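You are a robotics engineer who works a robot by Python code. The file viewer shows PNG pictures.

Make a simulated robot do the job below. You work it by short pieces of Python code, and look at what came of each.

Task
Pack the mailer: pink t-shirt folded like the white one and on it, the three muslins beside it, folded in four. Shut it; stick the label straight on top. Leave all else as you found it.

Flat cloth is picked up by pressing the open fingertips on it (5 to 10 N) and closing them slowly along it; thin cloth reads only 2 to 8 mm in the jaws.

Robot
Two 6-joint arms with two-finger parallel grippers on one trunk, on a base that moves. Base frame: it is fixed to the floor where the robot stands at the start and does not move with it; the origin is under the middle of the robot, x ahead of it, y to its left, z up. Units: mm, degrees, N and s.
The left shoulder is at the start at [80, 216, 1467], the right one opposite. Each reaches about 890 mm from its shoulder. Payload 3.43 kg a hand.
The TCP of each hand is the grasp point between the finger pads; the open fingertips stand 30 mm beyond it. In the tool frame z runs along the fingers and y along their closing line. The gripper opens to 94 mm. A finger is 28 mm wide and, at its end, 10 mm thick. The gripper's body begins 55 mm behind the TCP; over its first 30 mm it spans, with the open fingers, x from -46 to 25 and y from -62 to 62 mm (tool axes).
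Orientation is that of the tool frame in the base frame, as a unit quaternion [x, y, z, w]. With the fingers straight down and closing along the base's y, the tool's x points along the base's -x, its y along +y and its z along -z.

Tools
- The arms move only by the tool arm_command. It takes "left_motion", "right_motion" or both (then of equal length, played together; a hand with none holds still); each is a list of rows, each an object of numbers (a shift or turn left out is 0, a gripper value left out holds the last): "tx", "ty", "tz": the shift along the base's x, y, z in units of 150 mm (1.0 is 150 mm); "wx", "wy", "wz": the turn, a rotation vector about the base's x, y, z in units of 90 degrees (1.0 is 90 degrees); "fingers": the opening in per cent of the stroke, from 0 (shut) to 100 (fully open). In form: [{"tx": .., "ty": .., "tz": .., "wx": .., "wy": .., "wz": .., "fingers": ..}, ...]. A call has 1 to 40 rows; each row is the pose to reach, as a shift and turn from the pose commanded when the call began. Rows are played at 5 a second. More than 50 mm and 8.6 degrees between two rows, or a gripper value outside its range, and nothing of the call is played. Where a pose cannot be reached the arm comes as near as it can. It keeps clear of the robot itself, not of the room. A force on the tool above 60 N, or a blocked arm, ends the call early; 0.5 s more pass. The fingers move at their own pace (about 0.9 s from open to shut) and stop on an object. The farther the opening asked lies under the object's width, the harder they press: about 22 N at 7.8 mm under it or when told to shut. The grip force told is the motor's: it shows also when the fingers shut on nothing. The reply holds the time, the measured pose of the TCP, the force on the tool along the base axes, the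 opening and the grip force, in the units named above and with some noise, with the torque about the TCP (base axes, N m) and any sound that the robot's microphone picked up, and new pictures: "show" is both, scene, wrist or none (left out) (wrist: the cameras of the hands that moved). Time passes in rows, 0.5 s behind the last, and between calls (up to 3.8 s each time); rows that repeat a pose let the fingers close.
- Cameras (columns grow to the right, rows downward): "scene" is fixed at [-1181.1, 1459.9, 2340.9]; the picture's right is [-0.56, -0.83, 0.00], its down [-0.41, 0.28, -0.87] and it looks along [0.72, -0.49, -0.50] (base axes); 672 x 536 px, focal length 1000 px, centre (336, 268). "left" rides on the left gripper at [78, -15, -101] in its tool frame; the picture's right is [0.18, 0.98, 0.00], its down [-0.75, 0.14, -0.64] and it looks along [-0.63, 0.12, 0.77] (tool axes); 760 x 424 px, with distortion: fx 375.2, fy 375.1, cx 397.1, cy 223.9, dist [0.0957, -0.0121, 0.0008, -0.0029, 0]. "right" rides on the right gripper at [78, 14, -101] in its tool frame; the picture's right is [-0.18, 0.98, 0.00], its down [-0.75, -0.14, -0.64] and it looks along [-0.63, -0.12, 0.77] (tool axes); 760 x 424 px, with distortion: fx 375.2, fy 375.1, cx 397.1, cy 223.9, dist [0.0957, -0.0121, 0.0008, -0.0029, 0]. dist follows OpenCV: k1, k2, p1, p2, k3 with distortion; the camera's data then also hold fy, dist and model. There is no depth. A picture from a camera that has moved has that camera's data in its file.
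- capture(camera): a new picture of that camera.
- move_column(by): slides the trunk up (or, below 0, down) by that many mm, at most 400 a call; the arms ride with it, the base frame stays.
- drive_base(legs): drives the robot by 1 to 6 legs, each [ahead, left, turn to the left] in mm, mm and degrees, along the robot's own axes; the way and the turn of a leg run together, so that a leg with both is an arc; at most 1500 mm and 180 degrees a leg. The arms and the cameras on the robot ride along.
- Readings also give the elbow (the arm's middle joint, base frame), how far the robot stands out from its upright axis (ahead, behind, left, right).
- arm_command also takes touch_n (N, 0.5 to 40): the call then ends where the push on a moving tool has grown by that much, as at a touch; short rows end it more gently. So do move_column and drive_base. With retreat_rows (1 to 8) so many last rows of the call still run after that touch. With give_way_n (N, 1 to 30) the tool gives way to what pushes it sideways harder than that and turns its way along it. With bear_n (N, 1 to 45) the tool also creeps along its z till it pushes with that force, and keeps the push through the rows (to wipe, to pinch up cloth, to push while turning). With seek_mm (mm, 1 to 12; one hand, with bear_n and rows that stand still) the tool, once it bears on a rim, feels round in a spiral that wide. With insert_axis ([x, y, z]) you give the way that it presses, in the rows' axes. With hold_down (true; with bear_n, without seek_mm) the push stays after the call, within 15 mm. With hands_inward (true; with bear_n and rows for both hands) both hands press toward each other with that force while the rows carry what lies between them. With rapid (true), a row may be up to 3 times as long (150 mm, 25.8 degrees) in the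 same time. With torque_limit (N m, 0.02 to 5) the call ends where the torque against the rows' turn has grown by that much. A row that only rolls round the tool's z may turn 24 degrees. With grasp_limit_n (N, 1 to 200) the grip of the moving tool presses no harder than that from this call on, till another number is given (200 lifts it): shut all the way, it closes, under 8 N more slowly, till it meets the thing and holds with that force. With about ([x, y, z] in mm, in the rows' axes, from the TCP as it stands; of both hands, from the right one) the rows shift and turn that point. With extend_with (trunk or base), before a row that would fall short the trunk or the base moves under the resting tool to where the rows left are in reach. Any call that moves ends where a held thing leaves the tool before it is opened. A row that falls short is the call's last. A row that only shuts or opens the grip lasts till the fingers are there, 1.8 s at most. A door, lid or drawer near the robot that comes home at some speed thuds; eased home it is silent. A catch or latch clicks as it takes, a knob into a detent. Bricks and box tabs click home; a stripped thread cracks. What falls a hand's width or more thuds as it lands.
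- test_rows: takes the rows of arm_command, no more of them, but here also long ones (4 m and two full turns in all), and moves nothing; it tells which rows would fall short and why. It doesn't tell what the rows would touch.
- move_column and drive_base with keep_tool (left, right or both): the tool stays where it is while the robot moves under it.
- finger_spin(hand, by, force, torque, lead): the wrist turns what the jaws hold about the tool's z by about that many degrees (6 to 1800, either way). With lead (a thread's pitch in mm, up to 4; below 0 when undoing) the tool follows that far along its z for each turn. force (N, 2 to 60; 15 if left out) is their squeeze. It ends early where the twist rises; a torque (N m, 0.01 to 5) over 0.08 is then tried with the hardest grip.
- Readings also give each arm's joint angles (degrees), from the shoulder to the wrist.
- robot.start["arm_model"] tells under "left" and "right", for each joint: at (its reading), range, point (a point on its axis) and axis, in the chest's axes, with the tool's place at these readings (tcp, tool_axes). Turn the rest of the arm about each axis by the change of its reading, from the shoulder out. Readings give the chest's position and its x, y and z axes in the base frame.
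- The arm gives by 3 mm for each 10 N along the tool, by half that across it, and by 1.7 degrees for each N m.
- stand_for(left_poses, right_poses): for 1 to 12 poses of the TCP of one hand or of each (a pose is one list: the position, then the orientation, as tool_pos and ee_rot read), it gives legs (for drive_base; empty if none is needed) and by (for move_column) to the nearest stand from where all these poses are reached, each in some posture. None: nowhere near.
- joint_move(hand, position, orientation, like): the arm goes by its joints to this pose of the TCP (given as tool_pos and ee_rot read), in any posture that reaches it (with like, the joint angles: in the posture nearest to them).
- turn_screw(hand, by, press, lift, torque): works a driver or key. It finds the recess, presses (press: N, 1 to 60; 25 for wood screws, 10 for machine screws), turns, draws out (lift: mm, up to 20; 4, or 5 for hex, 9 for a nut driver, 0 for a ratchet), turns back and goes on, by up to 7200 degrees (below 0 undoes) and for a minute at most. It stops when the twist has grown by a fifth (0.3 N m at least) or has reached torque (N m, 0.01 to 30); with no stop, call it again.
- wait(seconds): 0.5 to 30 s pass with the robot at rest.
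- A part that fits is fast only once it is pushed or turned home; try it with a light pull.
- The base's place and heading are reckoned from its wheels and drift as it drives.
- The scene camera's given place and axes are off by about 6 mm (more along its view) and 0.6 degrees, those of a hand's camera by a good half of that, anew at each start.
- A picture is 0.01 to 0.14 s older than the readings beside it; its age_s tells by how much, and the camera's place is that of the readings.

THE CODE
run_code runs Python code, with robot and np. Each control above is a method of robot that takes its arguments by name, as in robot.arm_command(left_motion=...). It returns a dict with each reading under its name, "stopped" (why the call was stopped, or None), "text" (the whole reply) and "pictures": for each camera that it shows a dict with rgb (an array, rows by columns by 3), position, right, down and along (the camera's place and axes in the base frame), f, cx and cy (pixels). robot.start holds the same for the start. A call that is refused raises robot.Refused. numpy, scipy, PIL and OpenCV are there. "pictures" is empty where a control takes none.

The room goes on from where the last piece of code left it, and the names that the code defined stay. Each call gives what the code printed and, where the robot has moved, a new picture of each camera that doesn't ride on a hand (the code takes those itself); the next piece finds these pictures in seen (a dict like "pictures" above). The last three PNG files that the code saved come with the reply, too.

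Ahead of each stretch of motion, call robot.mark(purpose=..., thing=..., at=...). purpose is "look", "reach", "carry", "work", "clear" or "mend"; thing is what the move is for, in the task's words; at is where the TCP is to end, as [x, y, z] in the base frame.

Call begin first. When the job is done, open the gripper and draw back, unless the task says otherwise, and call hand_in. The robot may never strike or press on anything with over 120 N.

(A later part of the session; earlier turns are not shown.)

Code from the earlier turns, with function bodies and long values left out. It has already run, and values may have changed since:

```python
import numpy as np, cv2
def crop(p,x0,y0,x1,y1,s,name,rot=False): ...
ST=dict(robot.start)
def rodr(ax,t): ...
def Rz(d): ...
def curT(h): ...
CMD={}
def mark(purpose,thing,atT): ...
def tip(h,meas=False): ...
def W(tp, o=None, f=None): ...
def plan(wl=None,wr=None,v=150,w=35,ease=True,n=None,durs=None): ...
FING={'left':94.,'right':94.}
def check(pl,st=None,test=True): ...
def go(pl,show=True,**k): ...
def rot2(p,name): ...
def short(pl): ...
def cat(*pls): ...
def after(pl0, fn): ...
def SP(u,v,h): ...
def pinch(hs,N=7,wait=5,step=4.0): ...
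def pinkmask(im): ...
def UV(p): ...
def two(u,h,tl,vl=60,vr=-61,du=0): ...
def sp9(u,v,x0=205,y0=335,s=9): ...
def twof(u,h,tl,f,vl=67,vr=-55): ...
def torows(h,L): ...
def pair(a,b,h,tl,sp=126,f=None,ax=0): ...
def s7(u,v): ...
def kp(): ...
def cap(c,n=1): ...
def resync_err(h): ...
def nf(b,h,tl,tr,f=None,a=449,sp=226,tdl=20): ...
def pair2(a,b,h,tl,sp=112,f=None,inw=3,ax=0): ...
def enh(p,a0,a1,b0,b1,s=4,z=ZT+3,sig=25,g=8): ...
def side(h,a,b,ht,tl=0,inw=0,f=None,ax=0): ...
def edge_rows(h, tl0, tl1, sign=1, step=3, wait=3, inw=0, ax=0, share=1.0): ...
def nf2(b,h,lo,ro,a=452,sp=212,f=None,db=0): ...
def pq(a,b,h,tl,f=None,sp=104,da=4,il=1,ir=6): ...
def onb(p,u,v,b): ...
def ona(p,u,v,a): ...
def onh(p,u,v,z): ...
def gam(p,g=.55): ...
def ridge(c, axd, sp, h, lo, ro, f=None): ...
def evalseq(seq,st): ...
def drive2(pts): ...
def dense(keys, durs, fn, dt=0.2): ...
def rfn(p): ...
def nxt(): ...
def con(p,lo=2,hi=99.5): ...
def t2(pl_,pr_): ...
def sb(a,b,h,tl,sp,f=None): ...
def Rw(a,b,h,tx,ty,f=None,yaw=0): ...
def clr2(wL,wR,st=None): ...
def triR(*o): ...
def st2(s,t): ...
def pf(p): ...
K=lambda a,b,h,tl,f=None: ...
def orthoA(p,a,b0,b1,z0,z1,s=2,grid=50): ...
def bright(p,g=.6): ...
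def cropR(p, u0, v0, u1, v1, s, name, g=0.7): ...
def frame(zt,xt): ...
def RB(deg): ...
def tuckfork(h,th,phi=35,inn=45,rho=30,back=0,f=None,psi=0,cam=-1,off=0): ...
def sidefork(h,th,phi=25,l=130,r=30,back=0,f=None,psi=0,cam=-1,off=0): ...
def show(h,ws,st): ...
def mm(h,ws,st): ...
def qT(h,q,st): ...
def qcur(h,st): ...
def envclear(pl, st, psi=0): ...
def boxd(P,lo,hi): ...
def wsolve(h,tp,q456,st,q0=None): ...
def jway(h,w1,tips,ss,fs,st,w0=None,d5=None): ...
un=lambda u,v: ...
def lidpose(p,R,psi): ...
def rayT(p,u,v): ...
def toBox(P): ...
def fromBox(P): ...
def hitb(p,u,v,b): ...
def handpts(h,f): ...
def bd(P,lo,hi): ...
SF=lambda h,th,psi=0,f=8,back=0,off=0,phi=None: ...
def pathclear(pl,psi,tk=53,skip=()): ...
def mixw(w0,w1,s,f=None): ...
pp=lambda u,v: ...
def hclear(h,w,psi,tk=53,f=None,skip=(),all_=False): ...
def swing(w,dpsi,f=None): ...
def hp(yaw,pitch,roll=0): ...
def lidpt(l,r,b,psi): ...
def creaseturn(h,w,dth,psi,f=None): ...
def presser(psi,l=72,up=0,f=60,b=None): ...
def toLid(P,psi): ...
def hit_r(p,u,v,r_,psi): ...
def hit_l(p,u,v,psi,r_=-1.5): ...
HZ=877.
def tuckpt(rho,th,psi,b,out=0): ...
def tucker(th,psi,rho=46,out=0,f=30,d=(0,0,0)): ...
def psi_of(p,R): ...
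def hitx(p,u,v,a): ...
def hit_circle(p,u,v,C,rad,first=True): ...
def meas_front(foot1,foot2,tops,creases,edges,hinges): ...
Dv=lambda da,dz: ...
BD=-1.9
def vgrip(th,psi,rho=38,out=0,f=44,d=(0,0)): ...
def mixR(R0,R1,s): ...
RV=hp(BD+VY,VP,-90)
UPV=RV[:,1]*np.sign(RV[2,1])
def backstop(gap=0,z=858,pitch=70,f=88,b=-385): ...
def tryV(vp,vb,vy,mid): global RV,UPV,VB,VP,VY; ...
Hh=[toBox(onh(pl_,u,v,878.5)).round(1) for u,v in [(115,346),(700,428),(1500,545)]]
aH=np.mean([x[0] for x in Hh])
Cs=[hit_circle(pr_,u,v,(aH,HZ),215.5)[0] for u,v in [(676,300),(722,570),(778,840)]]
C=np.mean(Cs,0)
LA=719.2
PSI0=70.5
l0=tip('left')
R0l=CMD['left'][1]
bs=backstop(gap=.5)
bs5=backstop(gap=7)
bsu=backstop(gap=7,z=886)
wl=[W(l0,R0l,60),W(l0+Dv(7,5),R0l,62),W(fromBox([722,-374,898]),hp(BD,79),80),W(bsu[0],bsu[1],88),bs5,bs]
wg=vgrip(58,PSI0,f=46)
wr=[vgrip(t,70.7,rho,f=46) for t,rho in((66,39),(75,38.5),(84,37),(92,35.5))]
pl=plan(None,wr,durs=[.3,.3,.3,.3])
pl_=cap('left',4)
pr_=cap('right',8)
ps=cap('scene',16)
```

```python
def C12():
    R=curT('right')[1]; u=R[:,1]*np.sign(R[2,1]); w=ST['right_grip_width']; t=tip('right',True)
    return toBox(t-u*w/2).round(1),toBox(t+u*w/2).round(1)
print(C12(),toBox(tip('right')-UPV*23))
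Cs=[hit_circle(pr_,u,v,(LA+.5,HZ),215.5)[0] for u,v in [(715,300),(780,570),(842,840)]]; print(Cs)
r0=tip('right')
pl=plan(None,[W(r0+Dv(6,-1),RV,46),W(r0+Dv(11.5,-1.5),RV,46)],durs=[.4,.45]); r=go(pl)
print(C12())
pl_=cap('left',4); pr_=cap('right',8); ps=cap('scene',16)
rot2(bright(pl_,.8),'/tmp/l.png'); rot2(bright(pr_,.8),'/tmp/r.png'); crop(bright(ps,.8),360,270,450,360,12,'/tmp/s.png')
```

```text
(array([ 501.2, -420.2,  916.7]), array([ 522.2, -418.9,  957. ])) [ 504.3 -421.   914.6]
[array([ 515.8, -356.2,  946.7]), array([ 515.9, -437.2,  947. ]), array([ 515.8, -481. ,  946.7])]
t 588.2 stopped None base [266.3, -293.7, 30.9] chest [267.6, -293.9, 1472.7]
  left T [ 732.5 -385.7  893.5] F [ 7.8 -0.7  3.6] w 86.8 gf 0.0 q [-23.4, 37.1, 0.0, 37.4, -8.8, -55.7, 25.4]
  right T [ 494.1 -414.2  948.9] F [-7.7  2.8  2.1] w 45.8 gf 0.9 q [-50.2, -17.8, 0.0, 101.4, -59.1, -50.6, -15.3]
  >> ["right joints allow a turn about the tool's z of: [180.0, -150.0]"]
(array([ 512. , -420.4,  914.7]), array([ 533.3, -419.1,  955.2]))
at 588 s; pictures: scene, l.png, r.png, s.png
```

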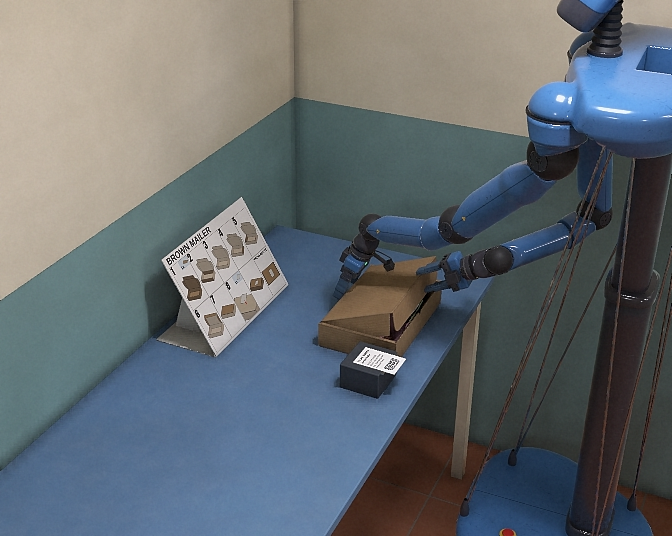

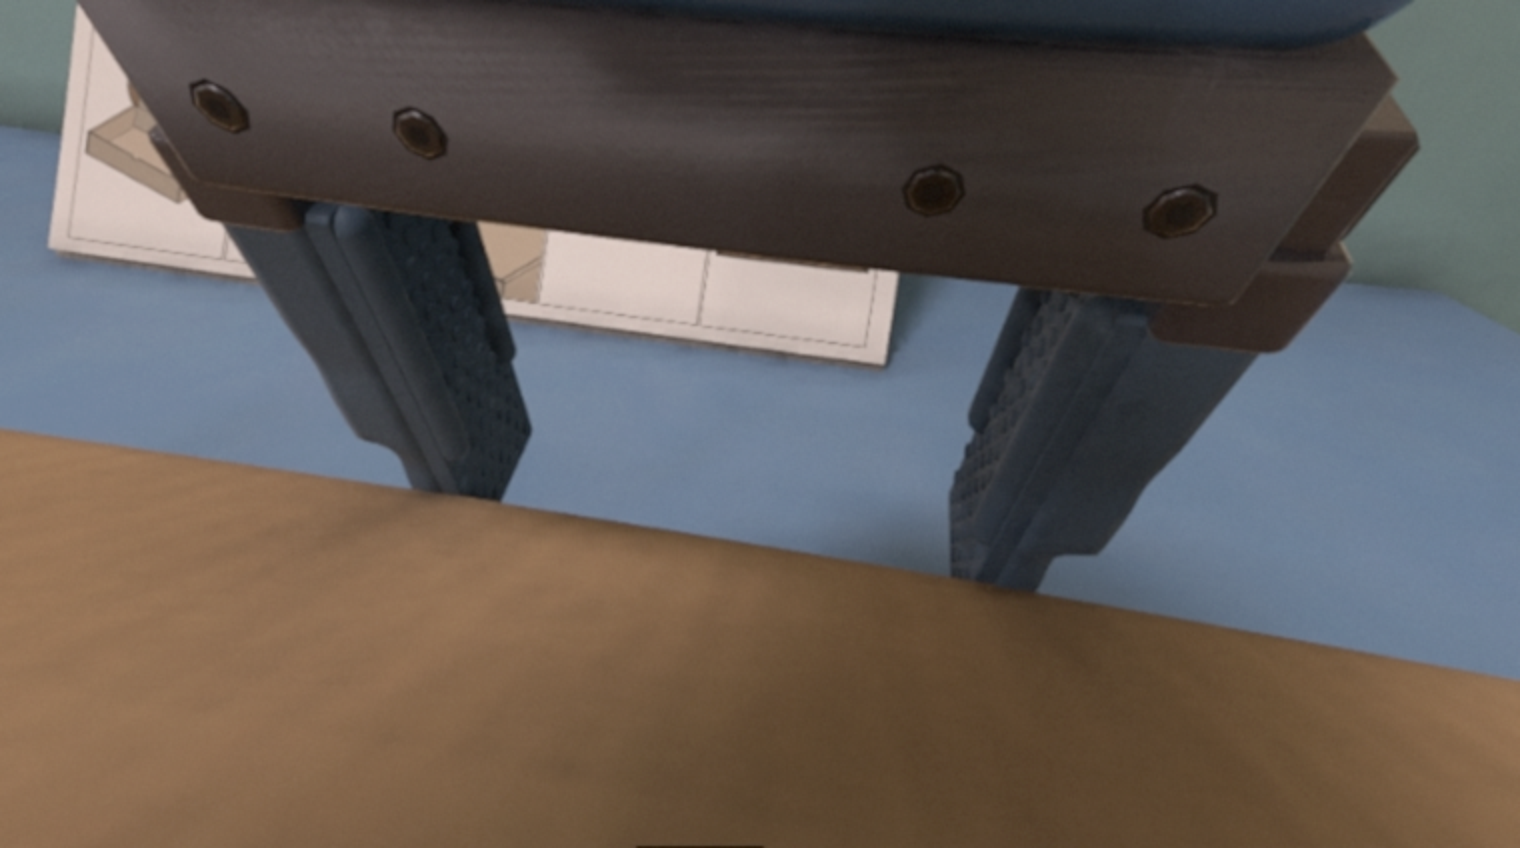

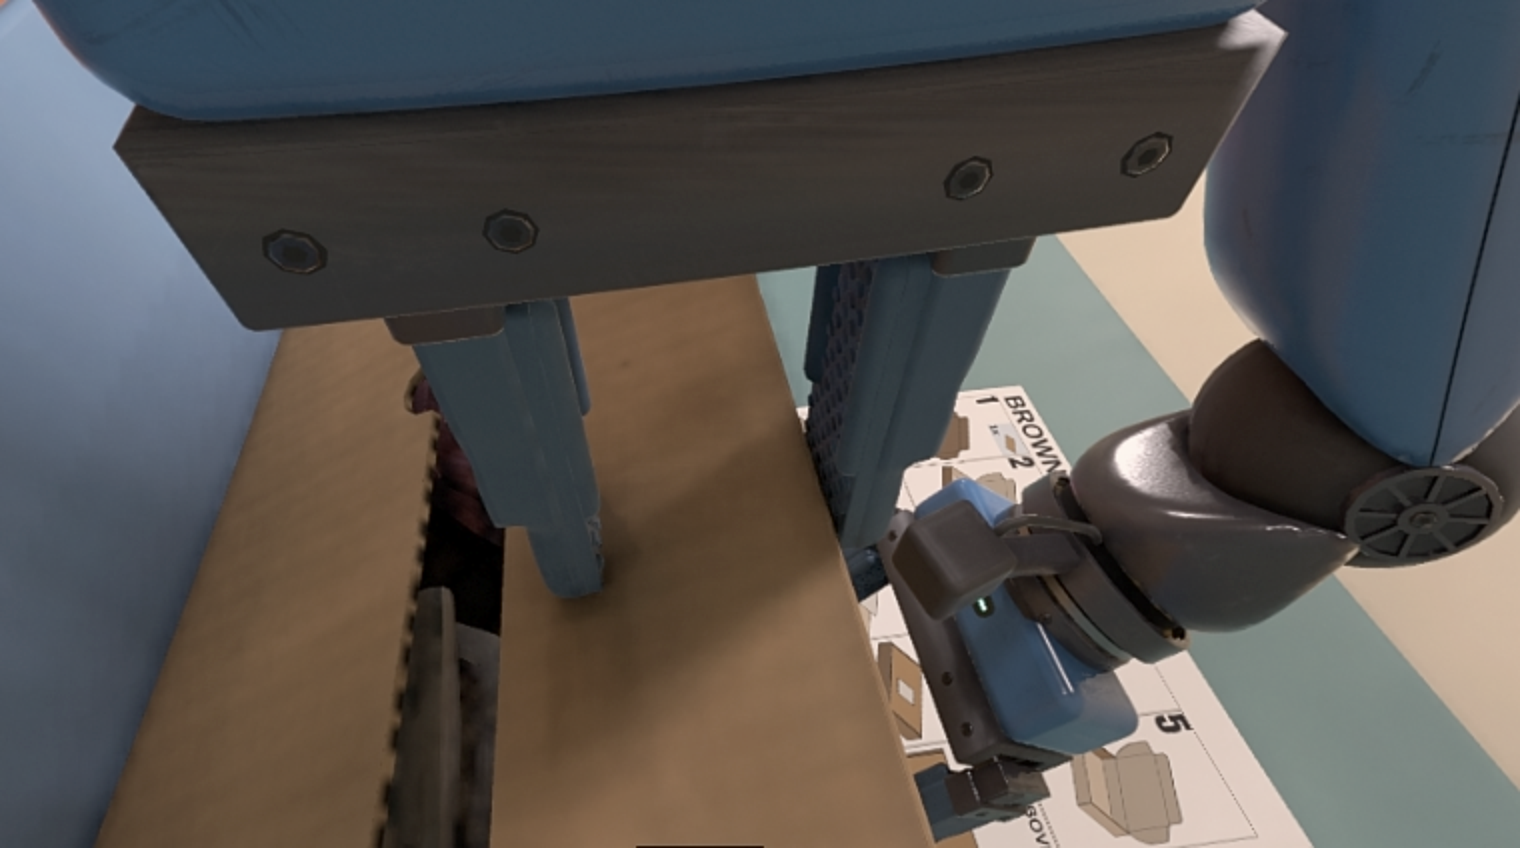

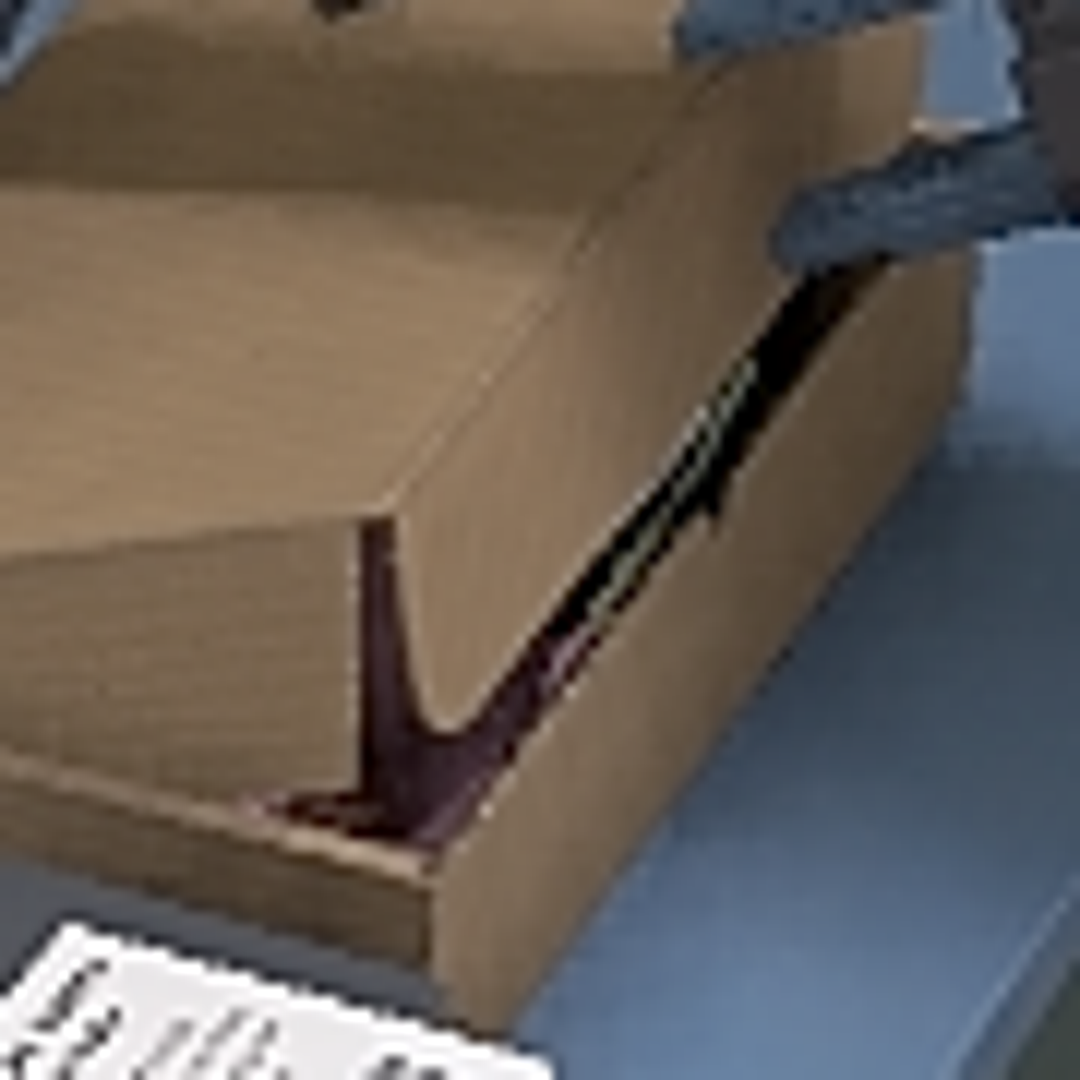

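```python
print(C12())
pr=robot.capture(camera='right')['pictures']['right']
pl_=robot.capture(camera='left')['pictures']['left']
from PIL import Image
Image.fromarray(pr['rgb']).resize((1520,848)).save('r.png')
Image.fromarray(pl_['rgb']).resize((1520,848)).save('l.png')
ps=robot.capture(camera='scene')['pictures']['scene']
Image.fromarray(ps['rgb']).resize((1344,1072)).save('s.png')
```

```text
(array([ 512. , -420.4,  914.7]), array([ 533.3, -419.1,  955.2]))
at 588 s; pictures: r.png, l.png, s.png
```

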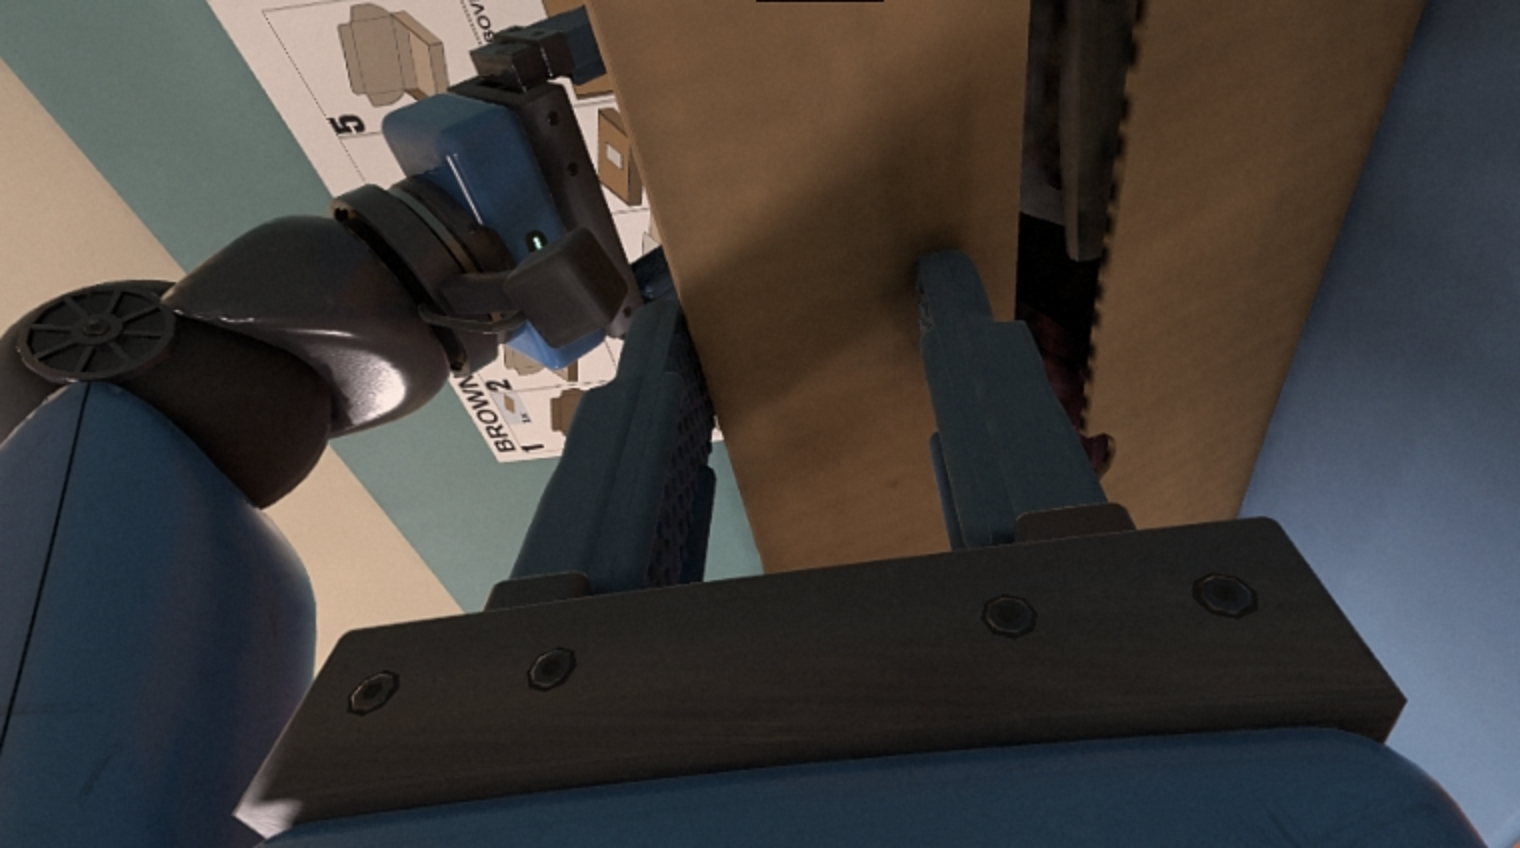

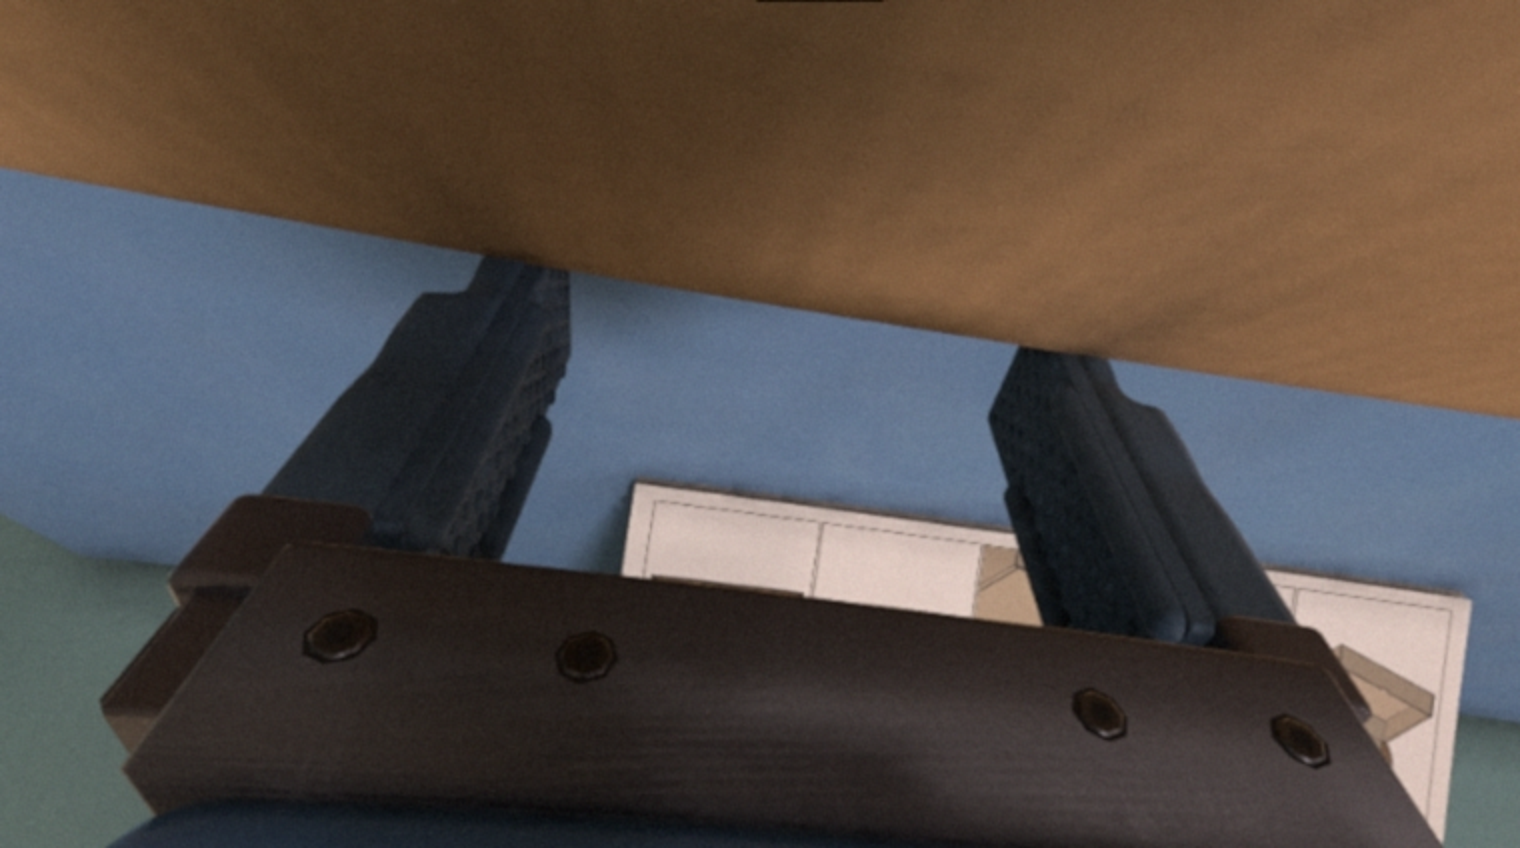

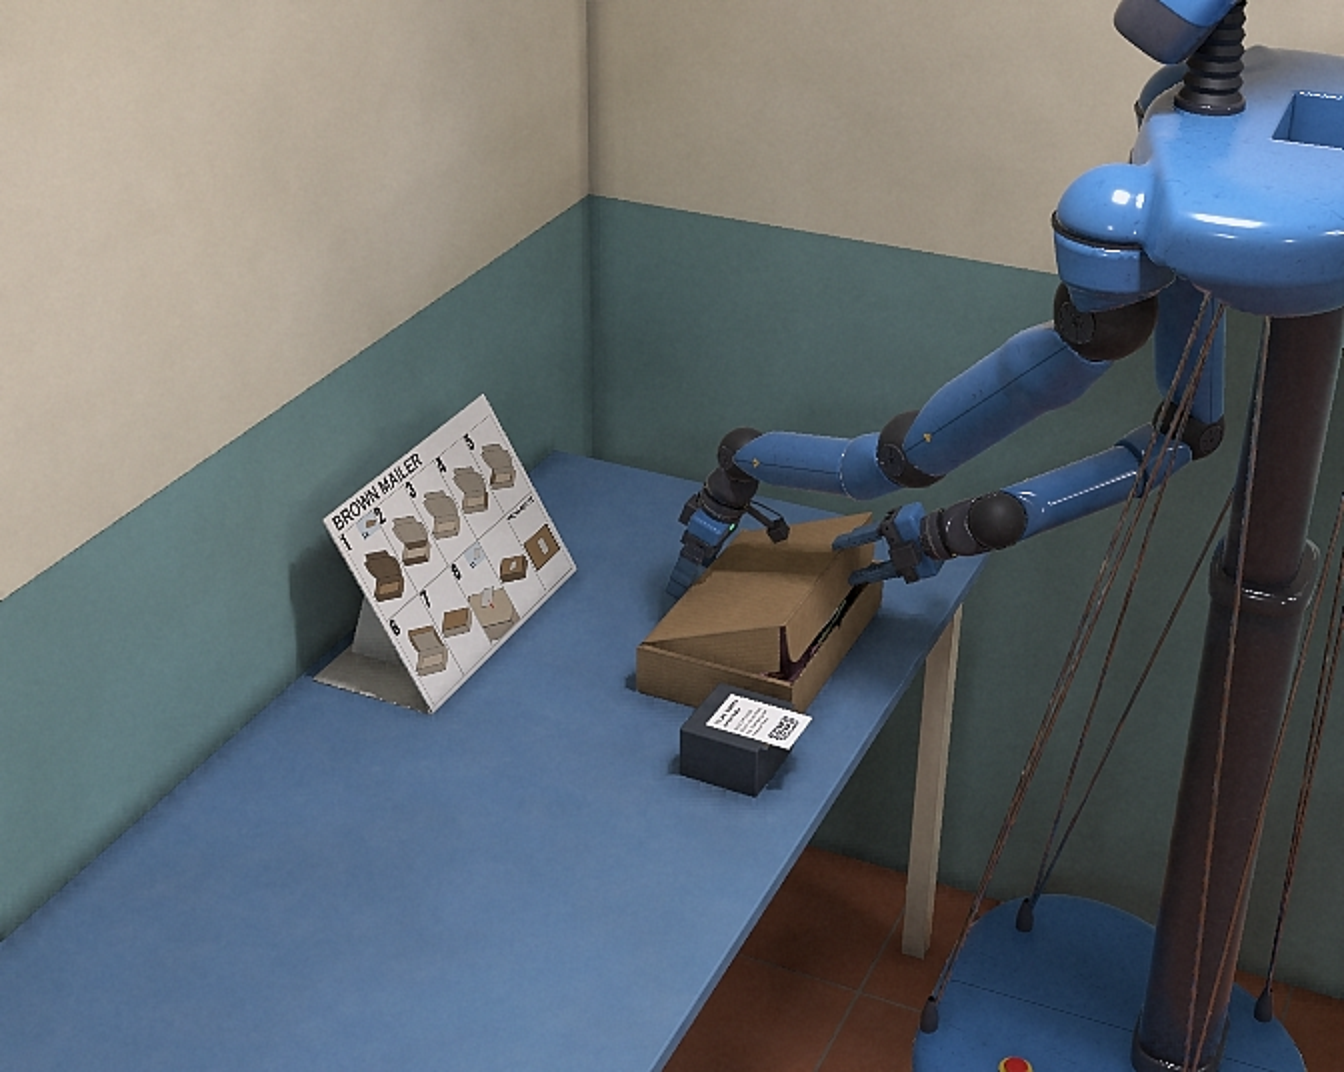

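```python
pr=cap('right',4); ps=cap('scene',6)
def rayB(p,u,v):
    o,d=rayT(p,u,v); return toBox(o),Rz(-BD)@d
for nm,pts in dict(edge=[(1029,10),(1022,160),(1015,310)],crease=[(592,10),(660,230),(762,560)],walltop=[(1141,10),(1112,220),(1088,410)],wallbot=[(1425,10),(1335,250),(1248,490)]).items():
    out=[]
    for u,v in pts:
        o,d=rayB(pr,u/2-.25,v/2-.25); out.append(round(np.degrees(np.arctan2(d[2],d[0])),2))
    print(nm,o.round(1),out)
crop(bright(ps,.7),300,240,460,380,8,'s.png')
Image.fromarray(bright(pr,.55)['rgb']).crop((440,0,640,280)).resize((800,1120),Image.BICUBIC).save('r.png')
print(ST['right_force'] if 'right_force' in ST else [k for k in ST])
```

```text
edge [ 407.5 -509.1  985.1] [np.float64(-41.29), np.float64(-41.5), np.float64(-41.69)]
crease [ 407.5 -509.1  985.1] [np.float64(-13.26), np.float64(-13.21), np.float64(-13.34)]
walltop [ 407.5 -509.1  985.1] [np.float64(-47.93), np.float64(-48.26), np.float64(-48.68)]
wallbot [ 407.5 -509.1  985.1] [np.float64(-61.96), np.float64(-62.3), np.float64(-62.68)]
[-8.0, -1.5, 2.1]
at 588 s; pictures: s.png, r.png
```

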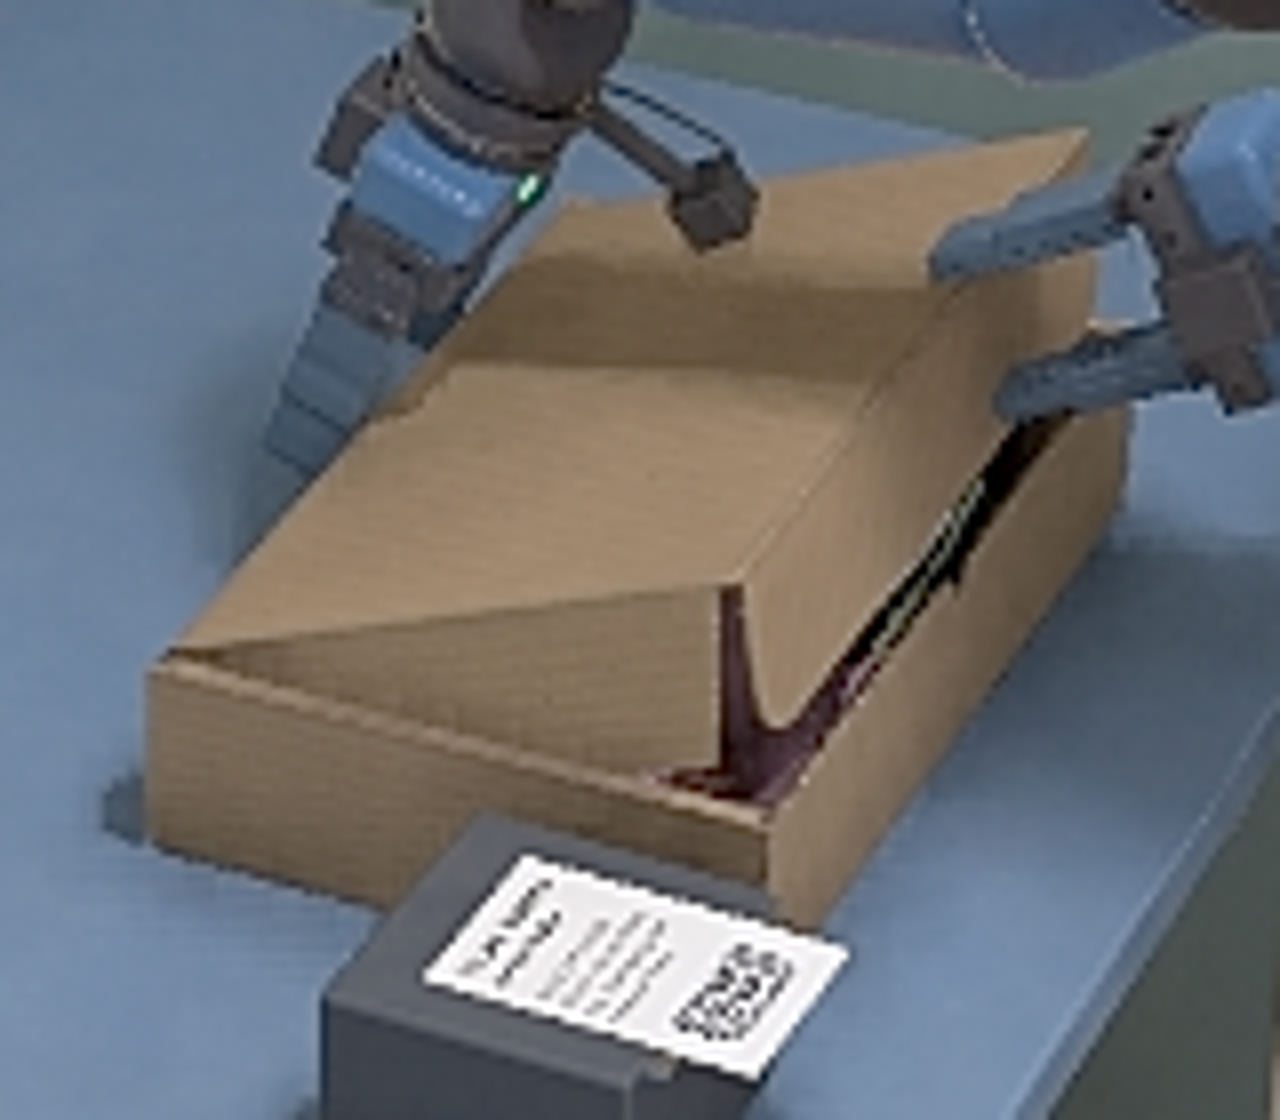

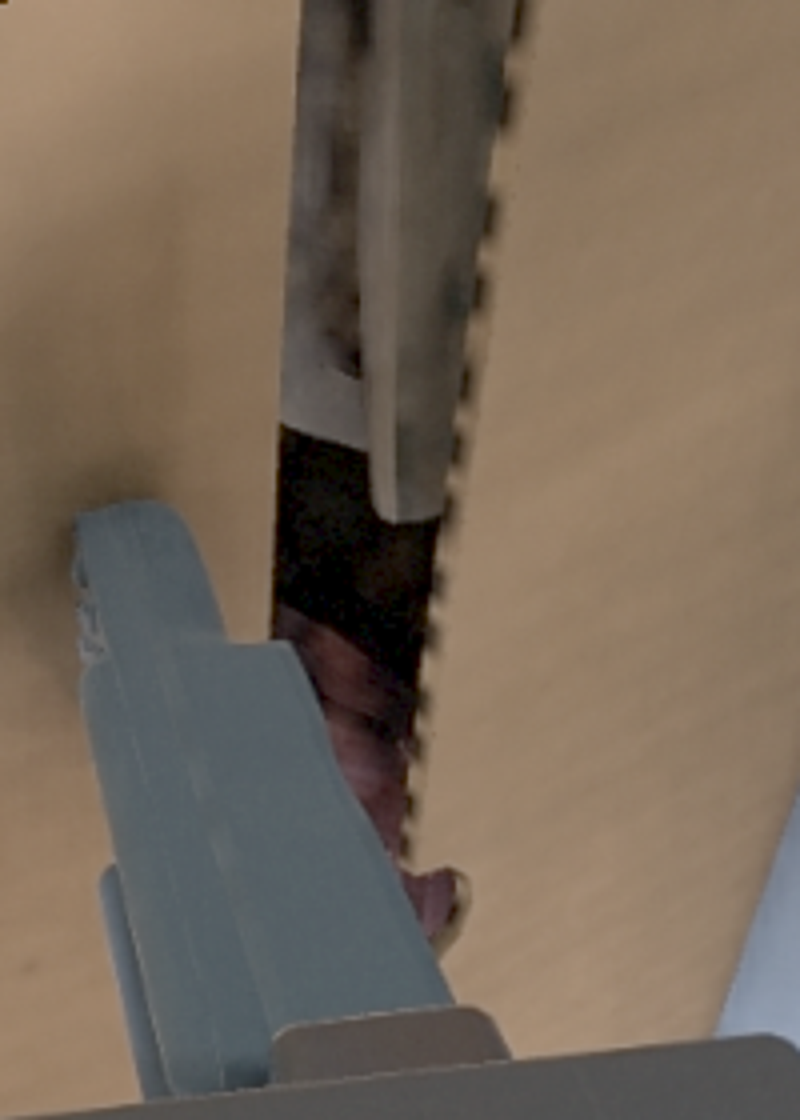

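```python
def wc1(a,z,f,b=-420.4): return W(fromBox([a,b,z])+UPV*f/2,RV,f)
print(tip('right'),tip('right',True),wc1(512,914.7,46)[0],FING)
wr=[wc1(514.5,909,46),wc1(515.5,899,43),wc1(515.5,887,38)]
pl=plan(wr=wr,v=22,w=20)
check(pl)
mark('work','mailer lid',wr[-1][0]-30*RV[:,2])
r=go(pl,touch_n=11)
print(r['stopped'],C12(),ST['right_force'],ST['left_force'])
pr=cap('right',3); Image.fromarray(bright(pr,.6)['rgb']).resize((1520,848),Image.BICUBIC).save('r.png')
ps=cap('scene',6); crop(bright(ps,.7),300,240,460,380,8,'s.png')
```

```text
[ 524.2 -413.8  933.6] [ 520.7 -413.2  934.9] [ 520.5 -413.1  935.2] {'left': np.float64(88.0), 'right': np.float64(46.0)}
right N 9 min margin 47 at 0 max step 3.9 0.0
min arm clearance 63 at 0
every row is in reach
t 590.5 stopped None base [266.3, -293.7, 30.9] chest [267.5, -294.2, 1472.7]
  left T [ 732.4 -385.8  893.4] F [ 9.1 -0.4  2.9] w 86.8 gf 0.1 q [-23.4, 37.1, 0.0, 37.3, -8.8, -55.7, 25.3]
  right T [ 492.1 -414.1  919.5] F [-7.7  0.7  2.9] w 39.5 gf 2.9 q [-50.6, -16.8, 0.0, 95.0, -63.6, -48.1, -8.6]
  >> ["right joints allow a turn about the tool's z of: [180.0, -160.0]"]
None (array([ 511.6, -420.1,  888.2]), array([ 529.8, -419. ,  923.2])) [-7.0, -3.3, 2.9] [8.0, 4.3, 2.9]
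at 590 s; pictures: scene, r.png, s.png
```

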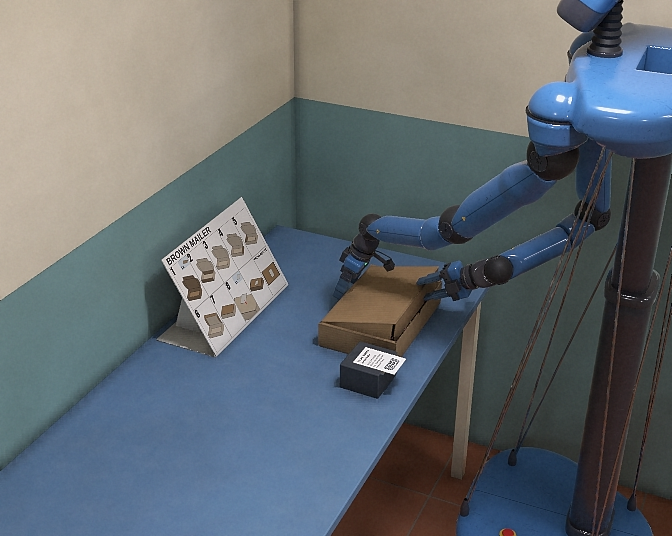

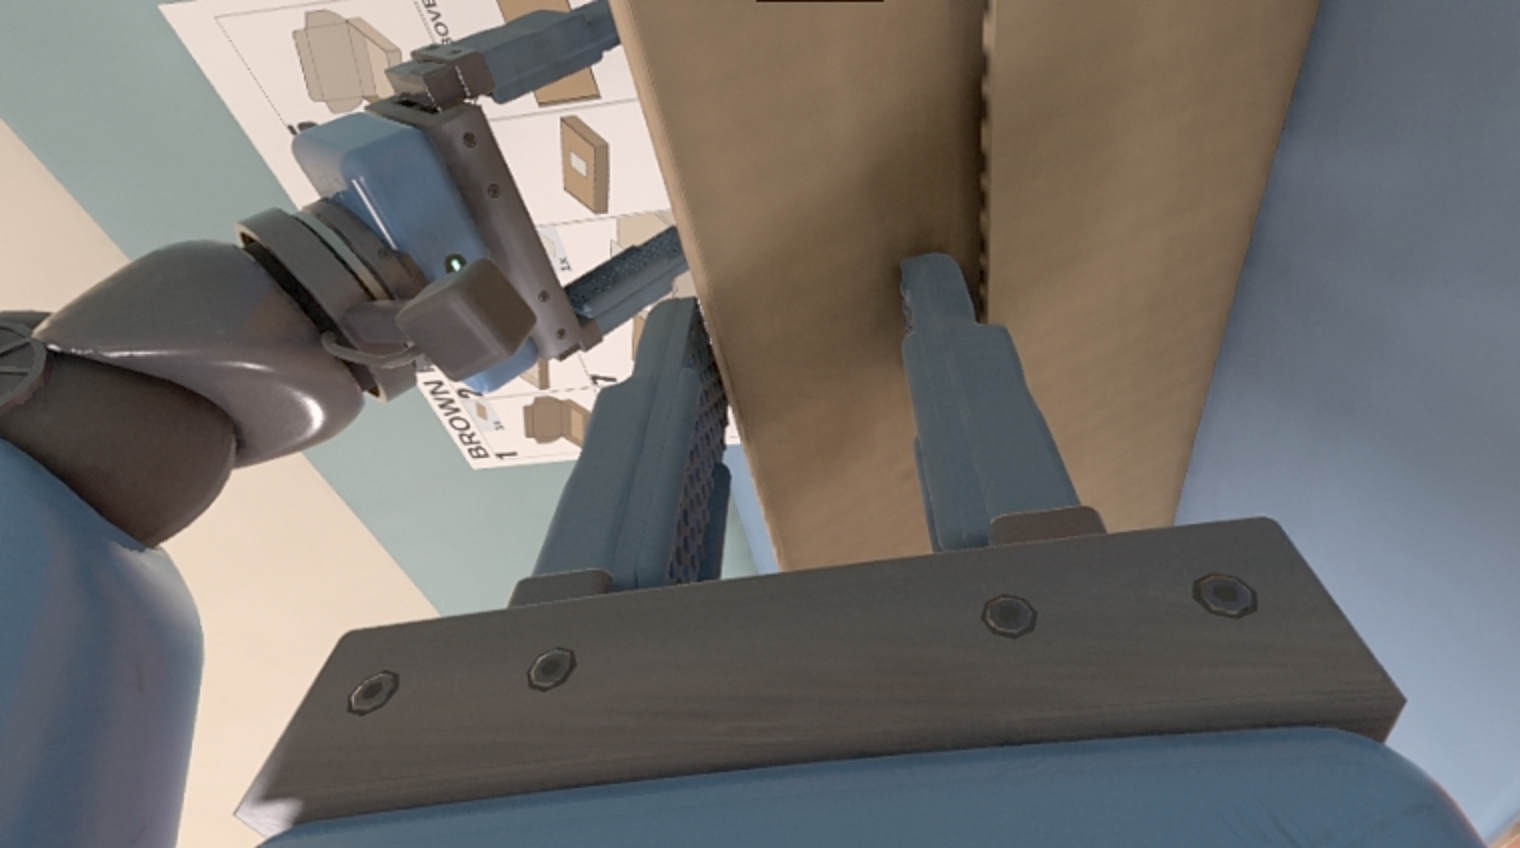

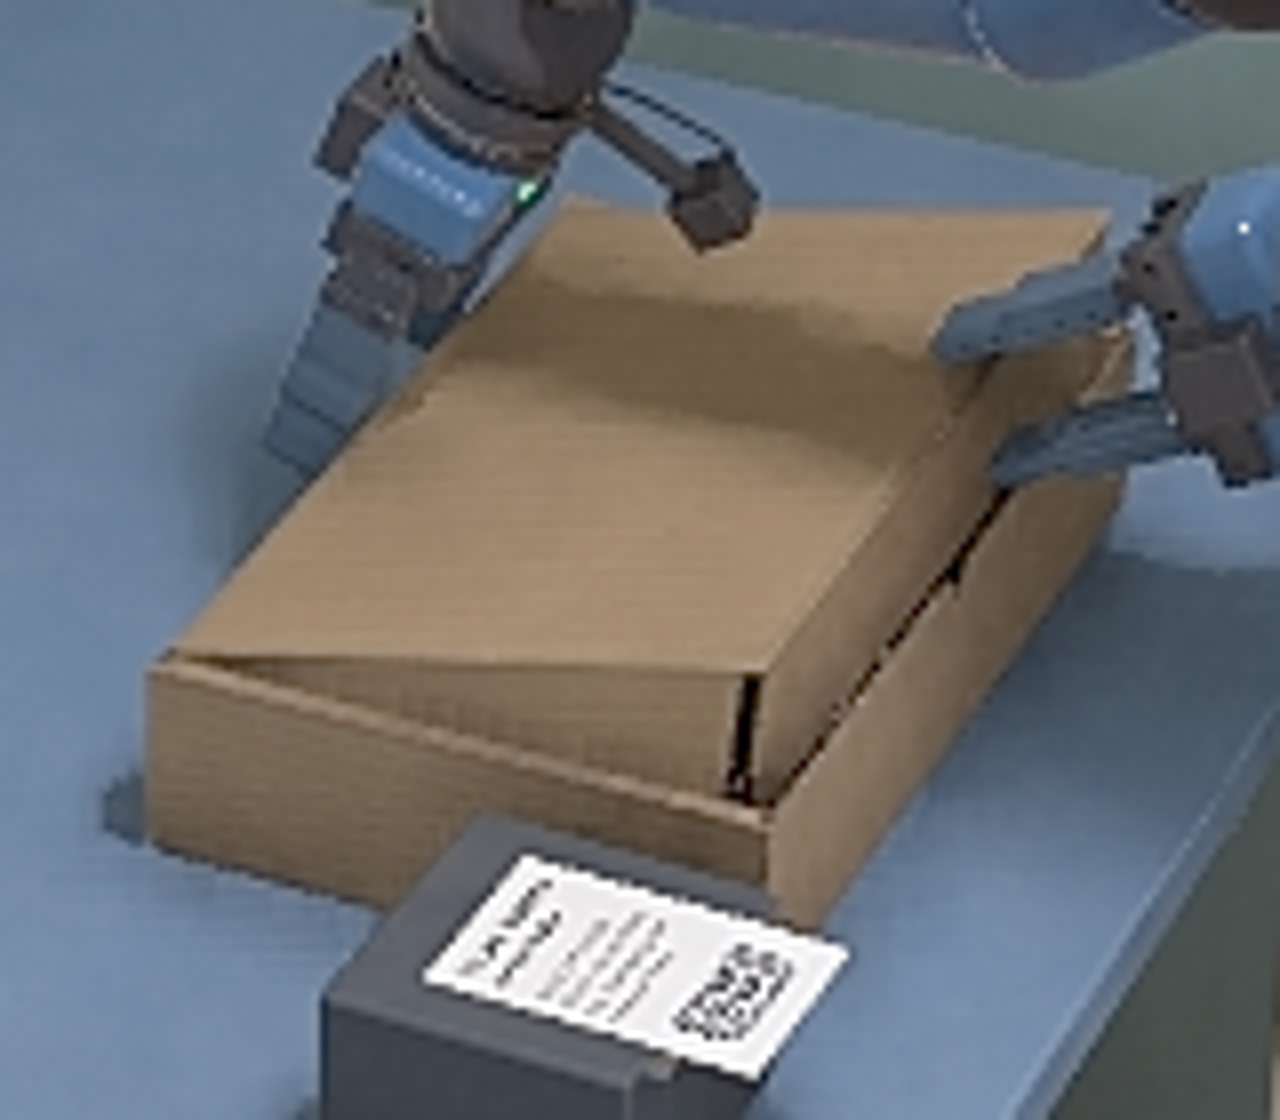

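```python
for nm,pts in dict(crease=[(611,10),(690,260),(777,560)],walltop=[(985,10),(985,120),(982,280)]).items():
    out=[]
    for u,v in pts:
        o,d=rayB(pr,u/2-.25,v/2-.25); out.append(round(float(np.degrees(np.arctan2(d[2],d[0]))),2))
    print(nm,o.round(1),out)
def RVp(p): return Rz(BD)@rodr(np.array([0,1.,0]),np.radians(p-27))@Rz(-BD)@RV
def wc2(a,z,f,p,b=-419):
    R=RVp(p); u=R[:,1]*np.sign(R[2,1]); return W(fromBox([a,b,z])-u*f/2,R,f)
print(RVp(45)[:,2], wc2(529.8,923.2,39.5,27)[0], tip('right'))
wr=[wc2(529,921,41,36),wc2(528,916,48,44),wc2(526,900,52,46),wc2(525,884,52,46)]
pl=plan(wr=wr,v=35,w=22)
check(pl)
for p_,R,f in pl['right']:
    u=R[:,1]*np.sign(R[2,1]); t=p_+30*R[:,2]
    print(toBox(t+u*f/2).round(1)[[0,2]],toBox(t-u*f/2).round(1)[[0,2]],toBox(t-u*(f/2+10)).round(1)[[0,2]],round(f,1))
```

```text
crease [ 405.5 -509.4  954.9] [-14.11, -14.48, -14.66]
walltop [ 405.5 -509.4  954.9] [-38.26, -38.48, -38.6]
[ 0.7  0.  -0.7] [ 518.9 -413.   905.6] [ 518.7 -412.9  905.7]
right N 11 min margin 44 at 4 max step 6.5 3.9
min arm clearance 77 at 0
every row is in reach
[529.5 922.5] [510.8 888.8] [506. 880.] 38.6
[529.4 921.9] [508.  888.4] [502.6 880. ] 39.8
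[529.  920.9] [504.4 887.6] [498.5 879.6] 41.4
[528.3 919.1] [499.4 884.9] [492.9 877.3] 44.8
[527.9 915.8] [494.5 881.2] [487.6 874. ] 48.1
[526.8 910.9] [492.  875.7] [485.  868.6] 49.5
[526.1 904.6] [489.8 868.8] [482.7 861.8] 51.0
[525.8 898.4] [488.5 862.2] [481.3 855.3] 52.0
[525.3 892.2] [488.  856.1] [480.8 849.1] 52.0
[525.  886.6] [487.7 850.5] [480.5 843.5] 52.0
[525. 884.] [487.6 847.9] [480.5 840.9] 52.0
at 590 s; pictures: scene
```

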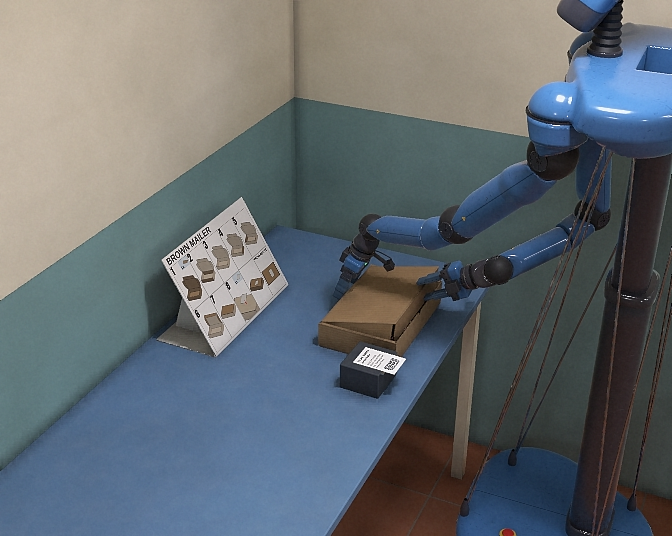

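```python
wr=[wc2(528,921,41,36),wc2(526,916,48,44),wc2(523.5,900,52,46),wc2(522,884,52,46),wc2(522,873,52,46)]
pl=plan(wr=wr,v=25,w=22)
mark('work','mailer lid',wr[-1][0]-30*wr[-1][1][:,2])
r=go(pl,touch_n=12)
print(r['stopped'],C12(),ST['right_force'],ST['left_force'])
pr=cap('right',3); Image.fromarray(bright(pr,.6)['rgb']).resize((1520,848),Image.BICUBIC).save('r.png')
ps=cap('scene',6); crop(bright(ps,.7),300,240,460,380,8,'s.png')
```

```text
t 593.8 stopped None base [266.3, -293.7, 30.9] chest [268.1, -293.8, 1472.7]
  left T [ 730.6 -385.7  891.3] F [ 3.2 -0.5  0.8] w 87.1 gf 0.0 q [-23.4, 37.0, 0.0, 37.3, -8.7, -55.9, 25.0]
  right T [ 483.3 -413.6  877.2] F [-0.3  2.1  2.6] w 52.5 gf 1.3 q [-45.5, -14.3, 0.0, 94.8, -37.7, -51.4, -28.7]
  >> ["right joints allow a turn about the tool's z of: [200.0, -140.0]"]
None (array([ 487.6, -420.3,  837.4]), array([ 525. , -418.8,  874.2])) [-1.3, 1.7, 2.6] [3.0, 1.2, 0.8]
at 594 s; pictures: scene, r.png, s.png
```

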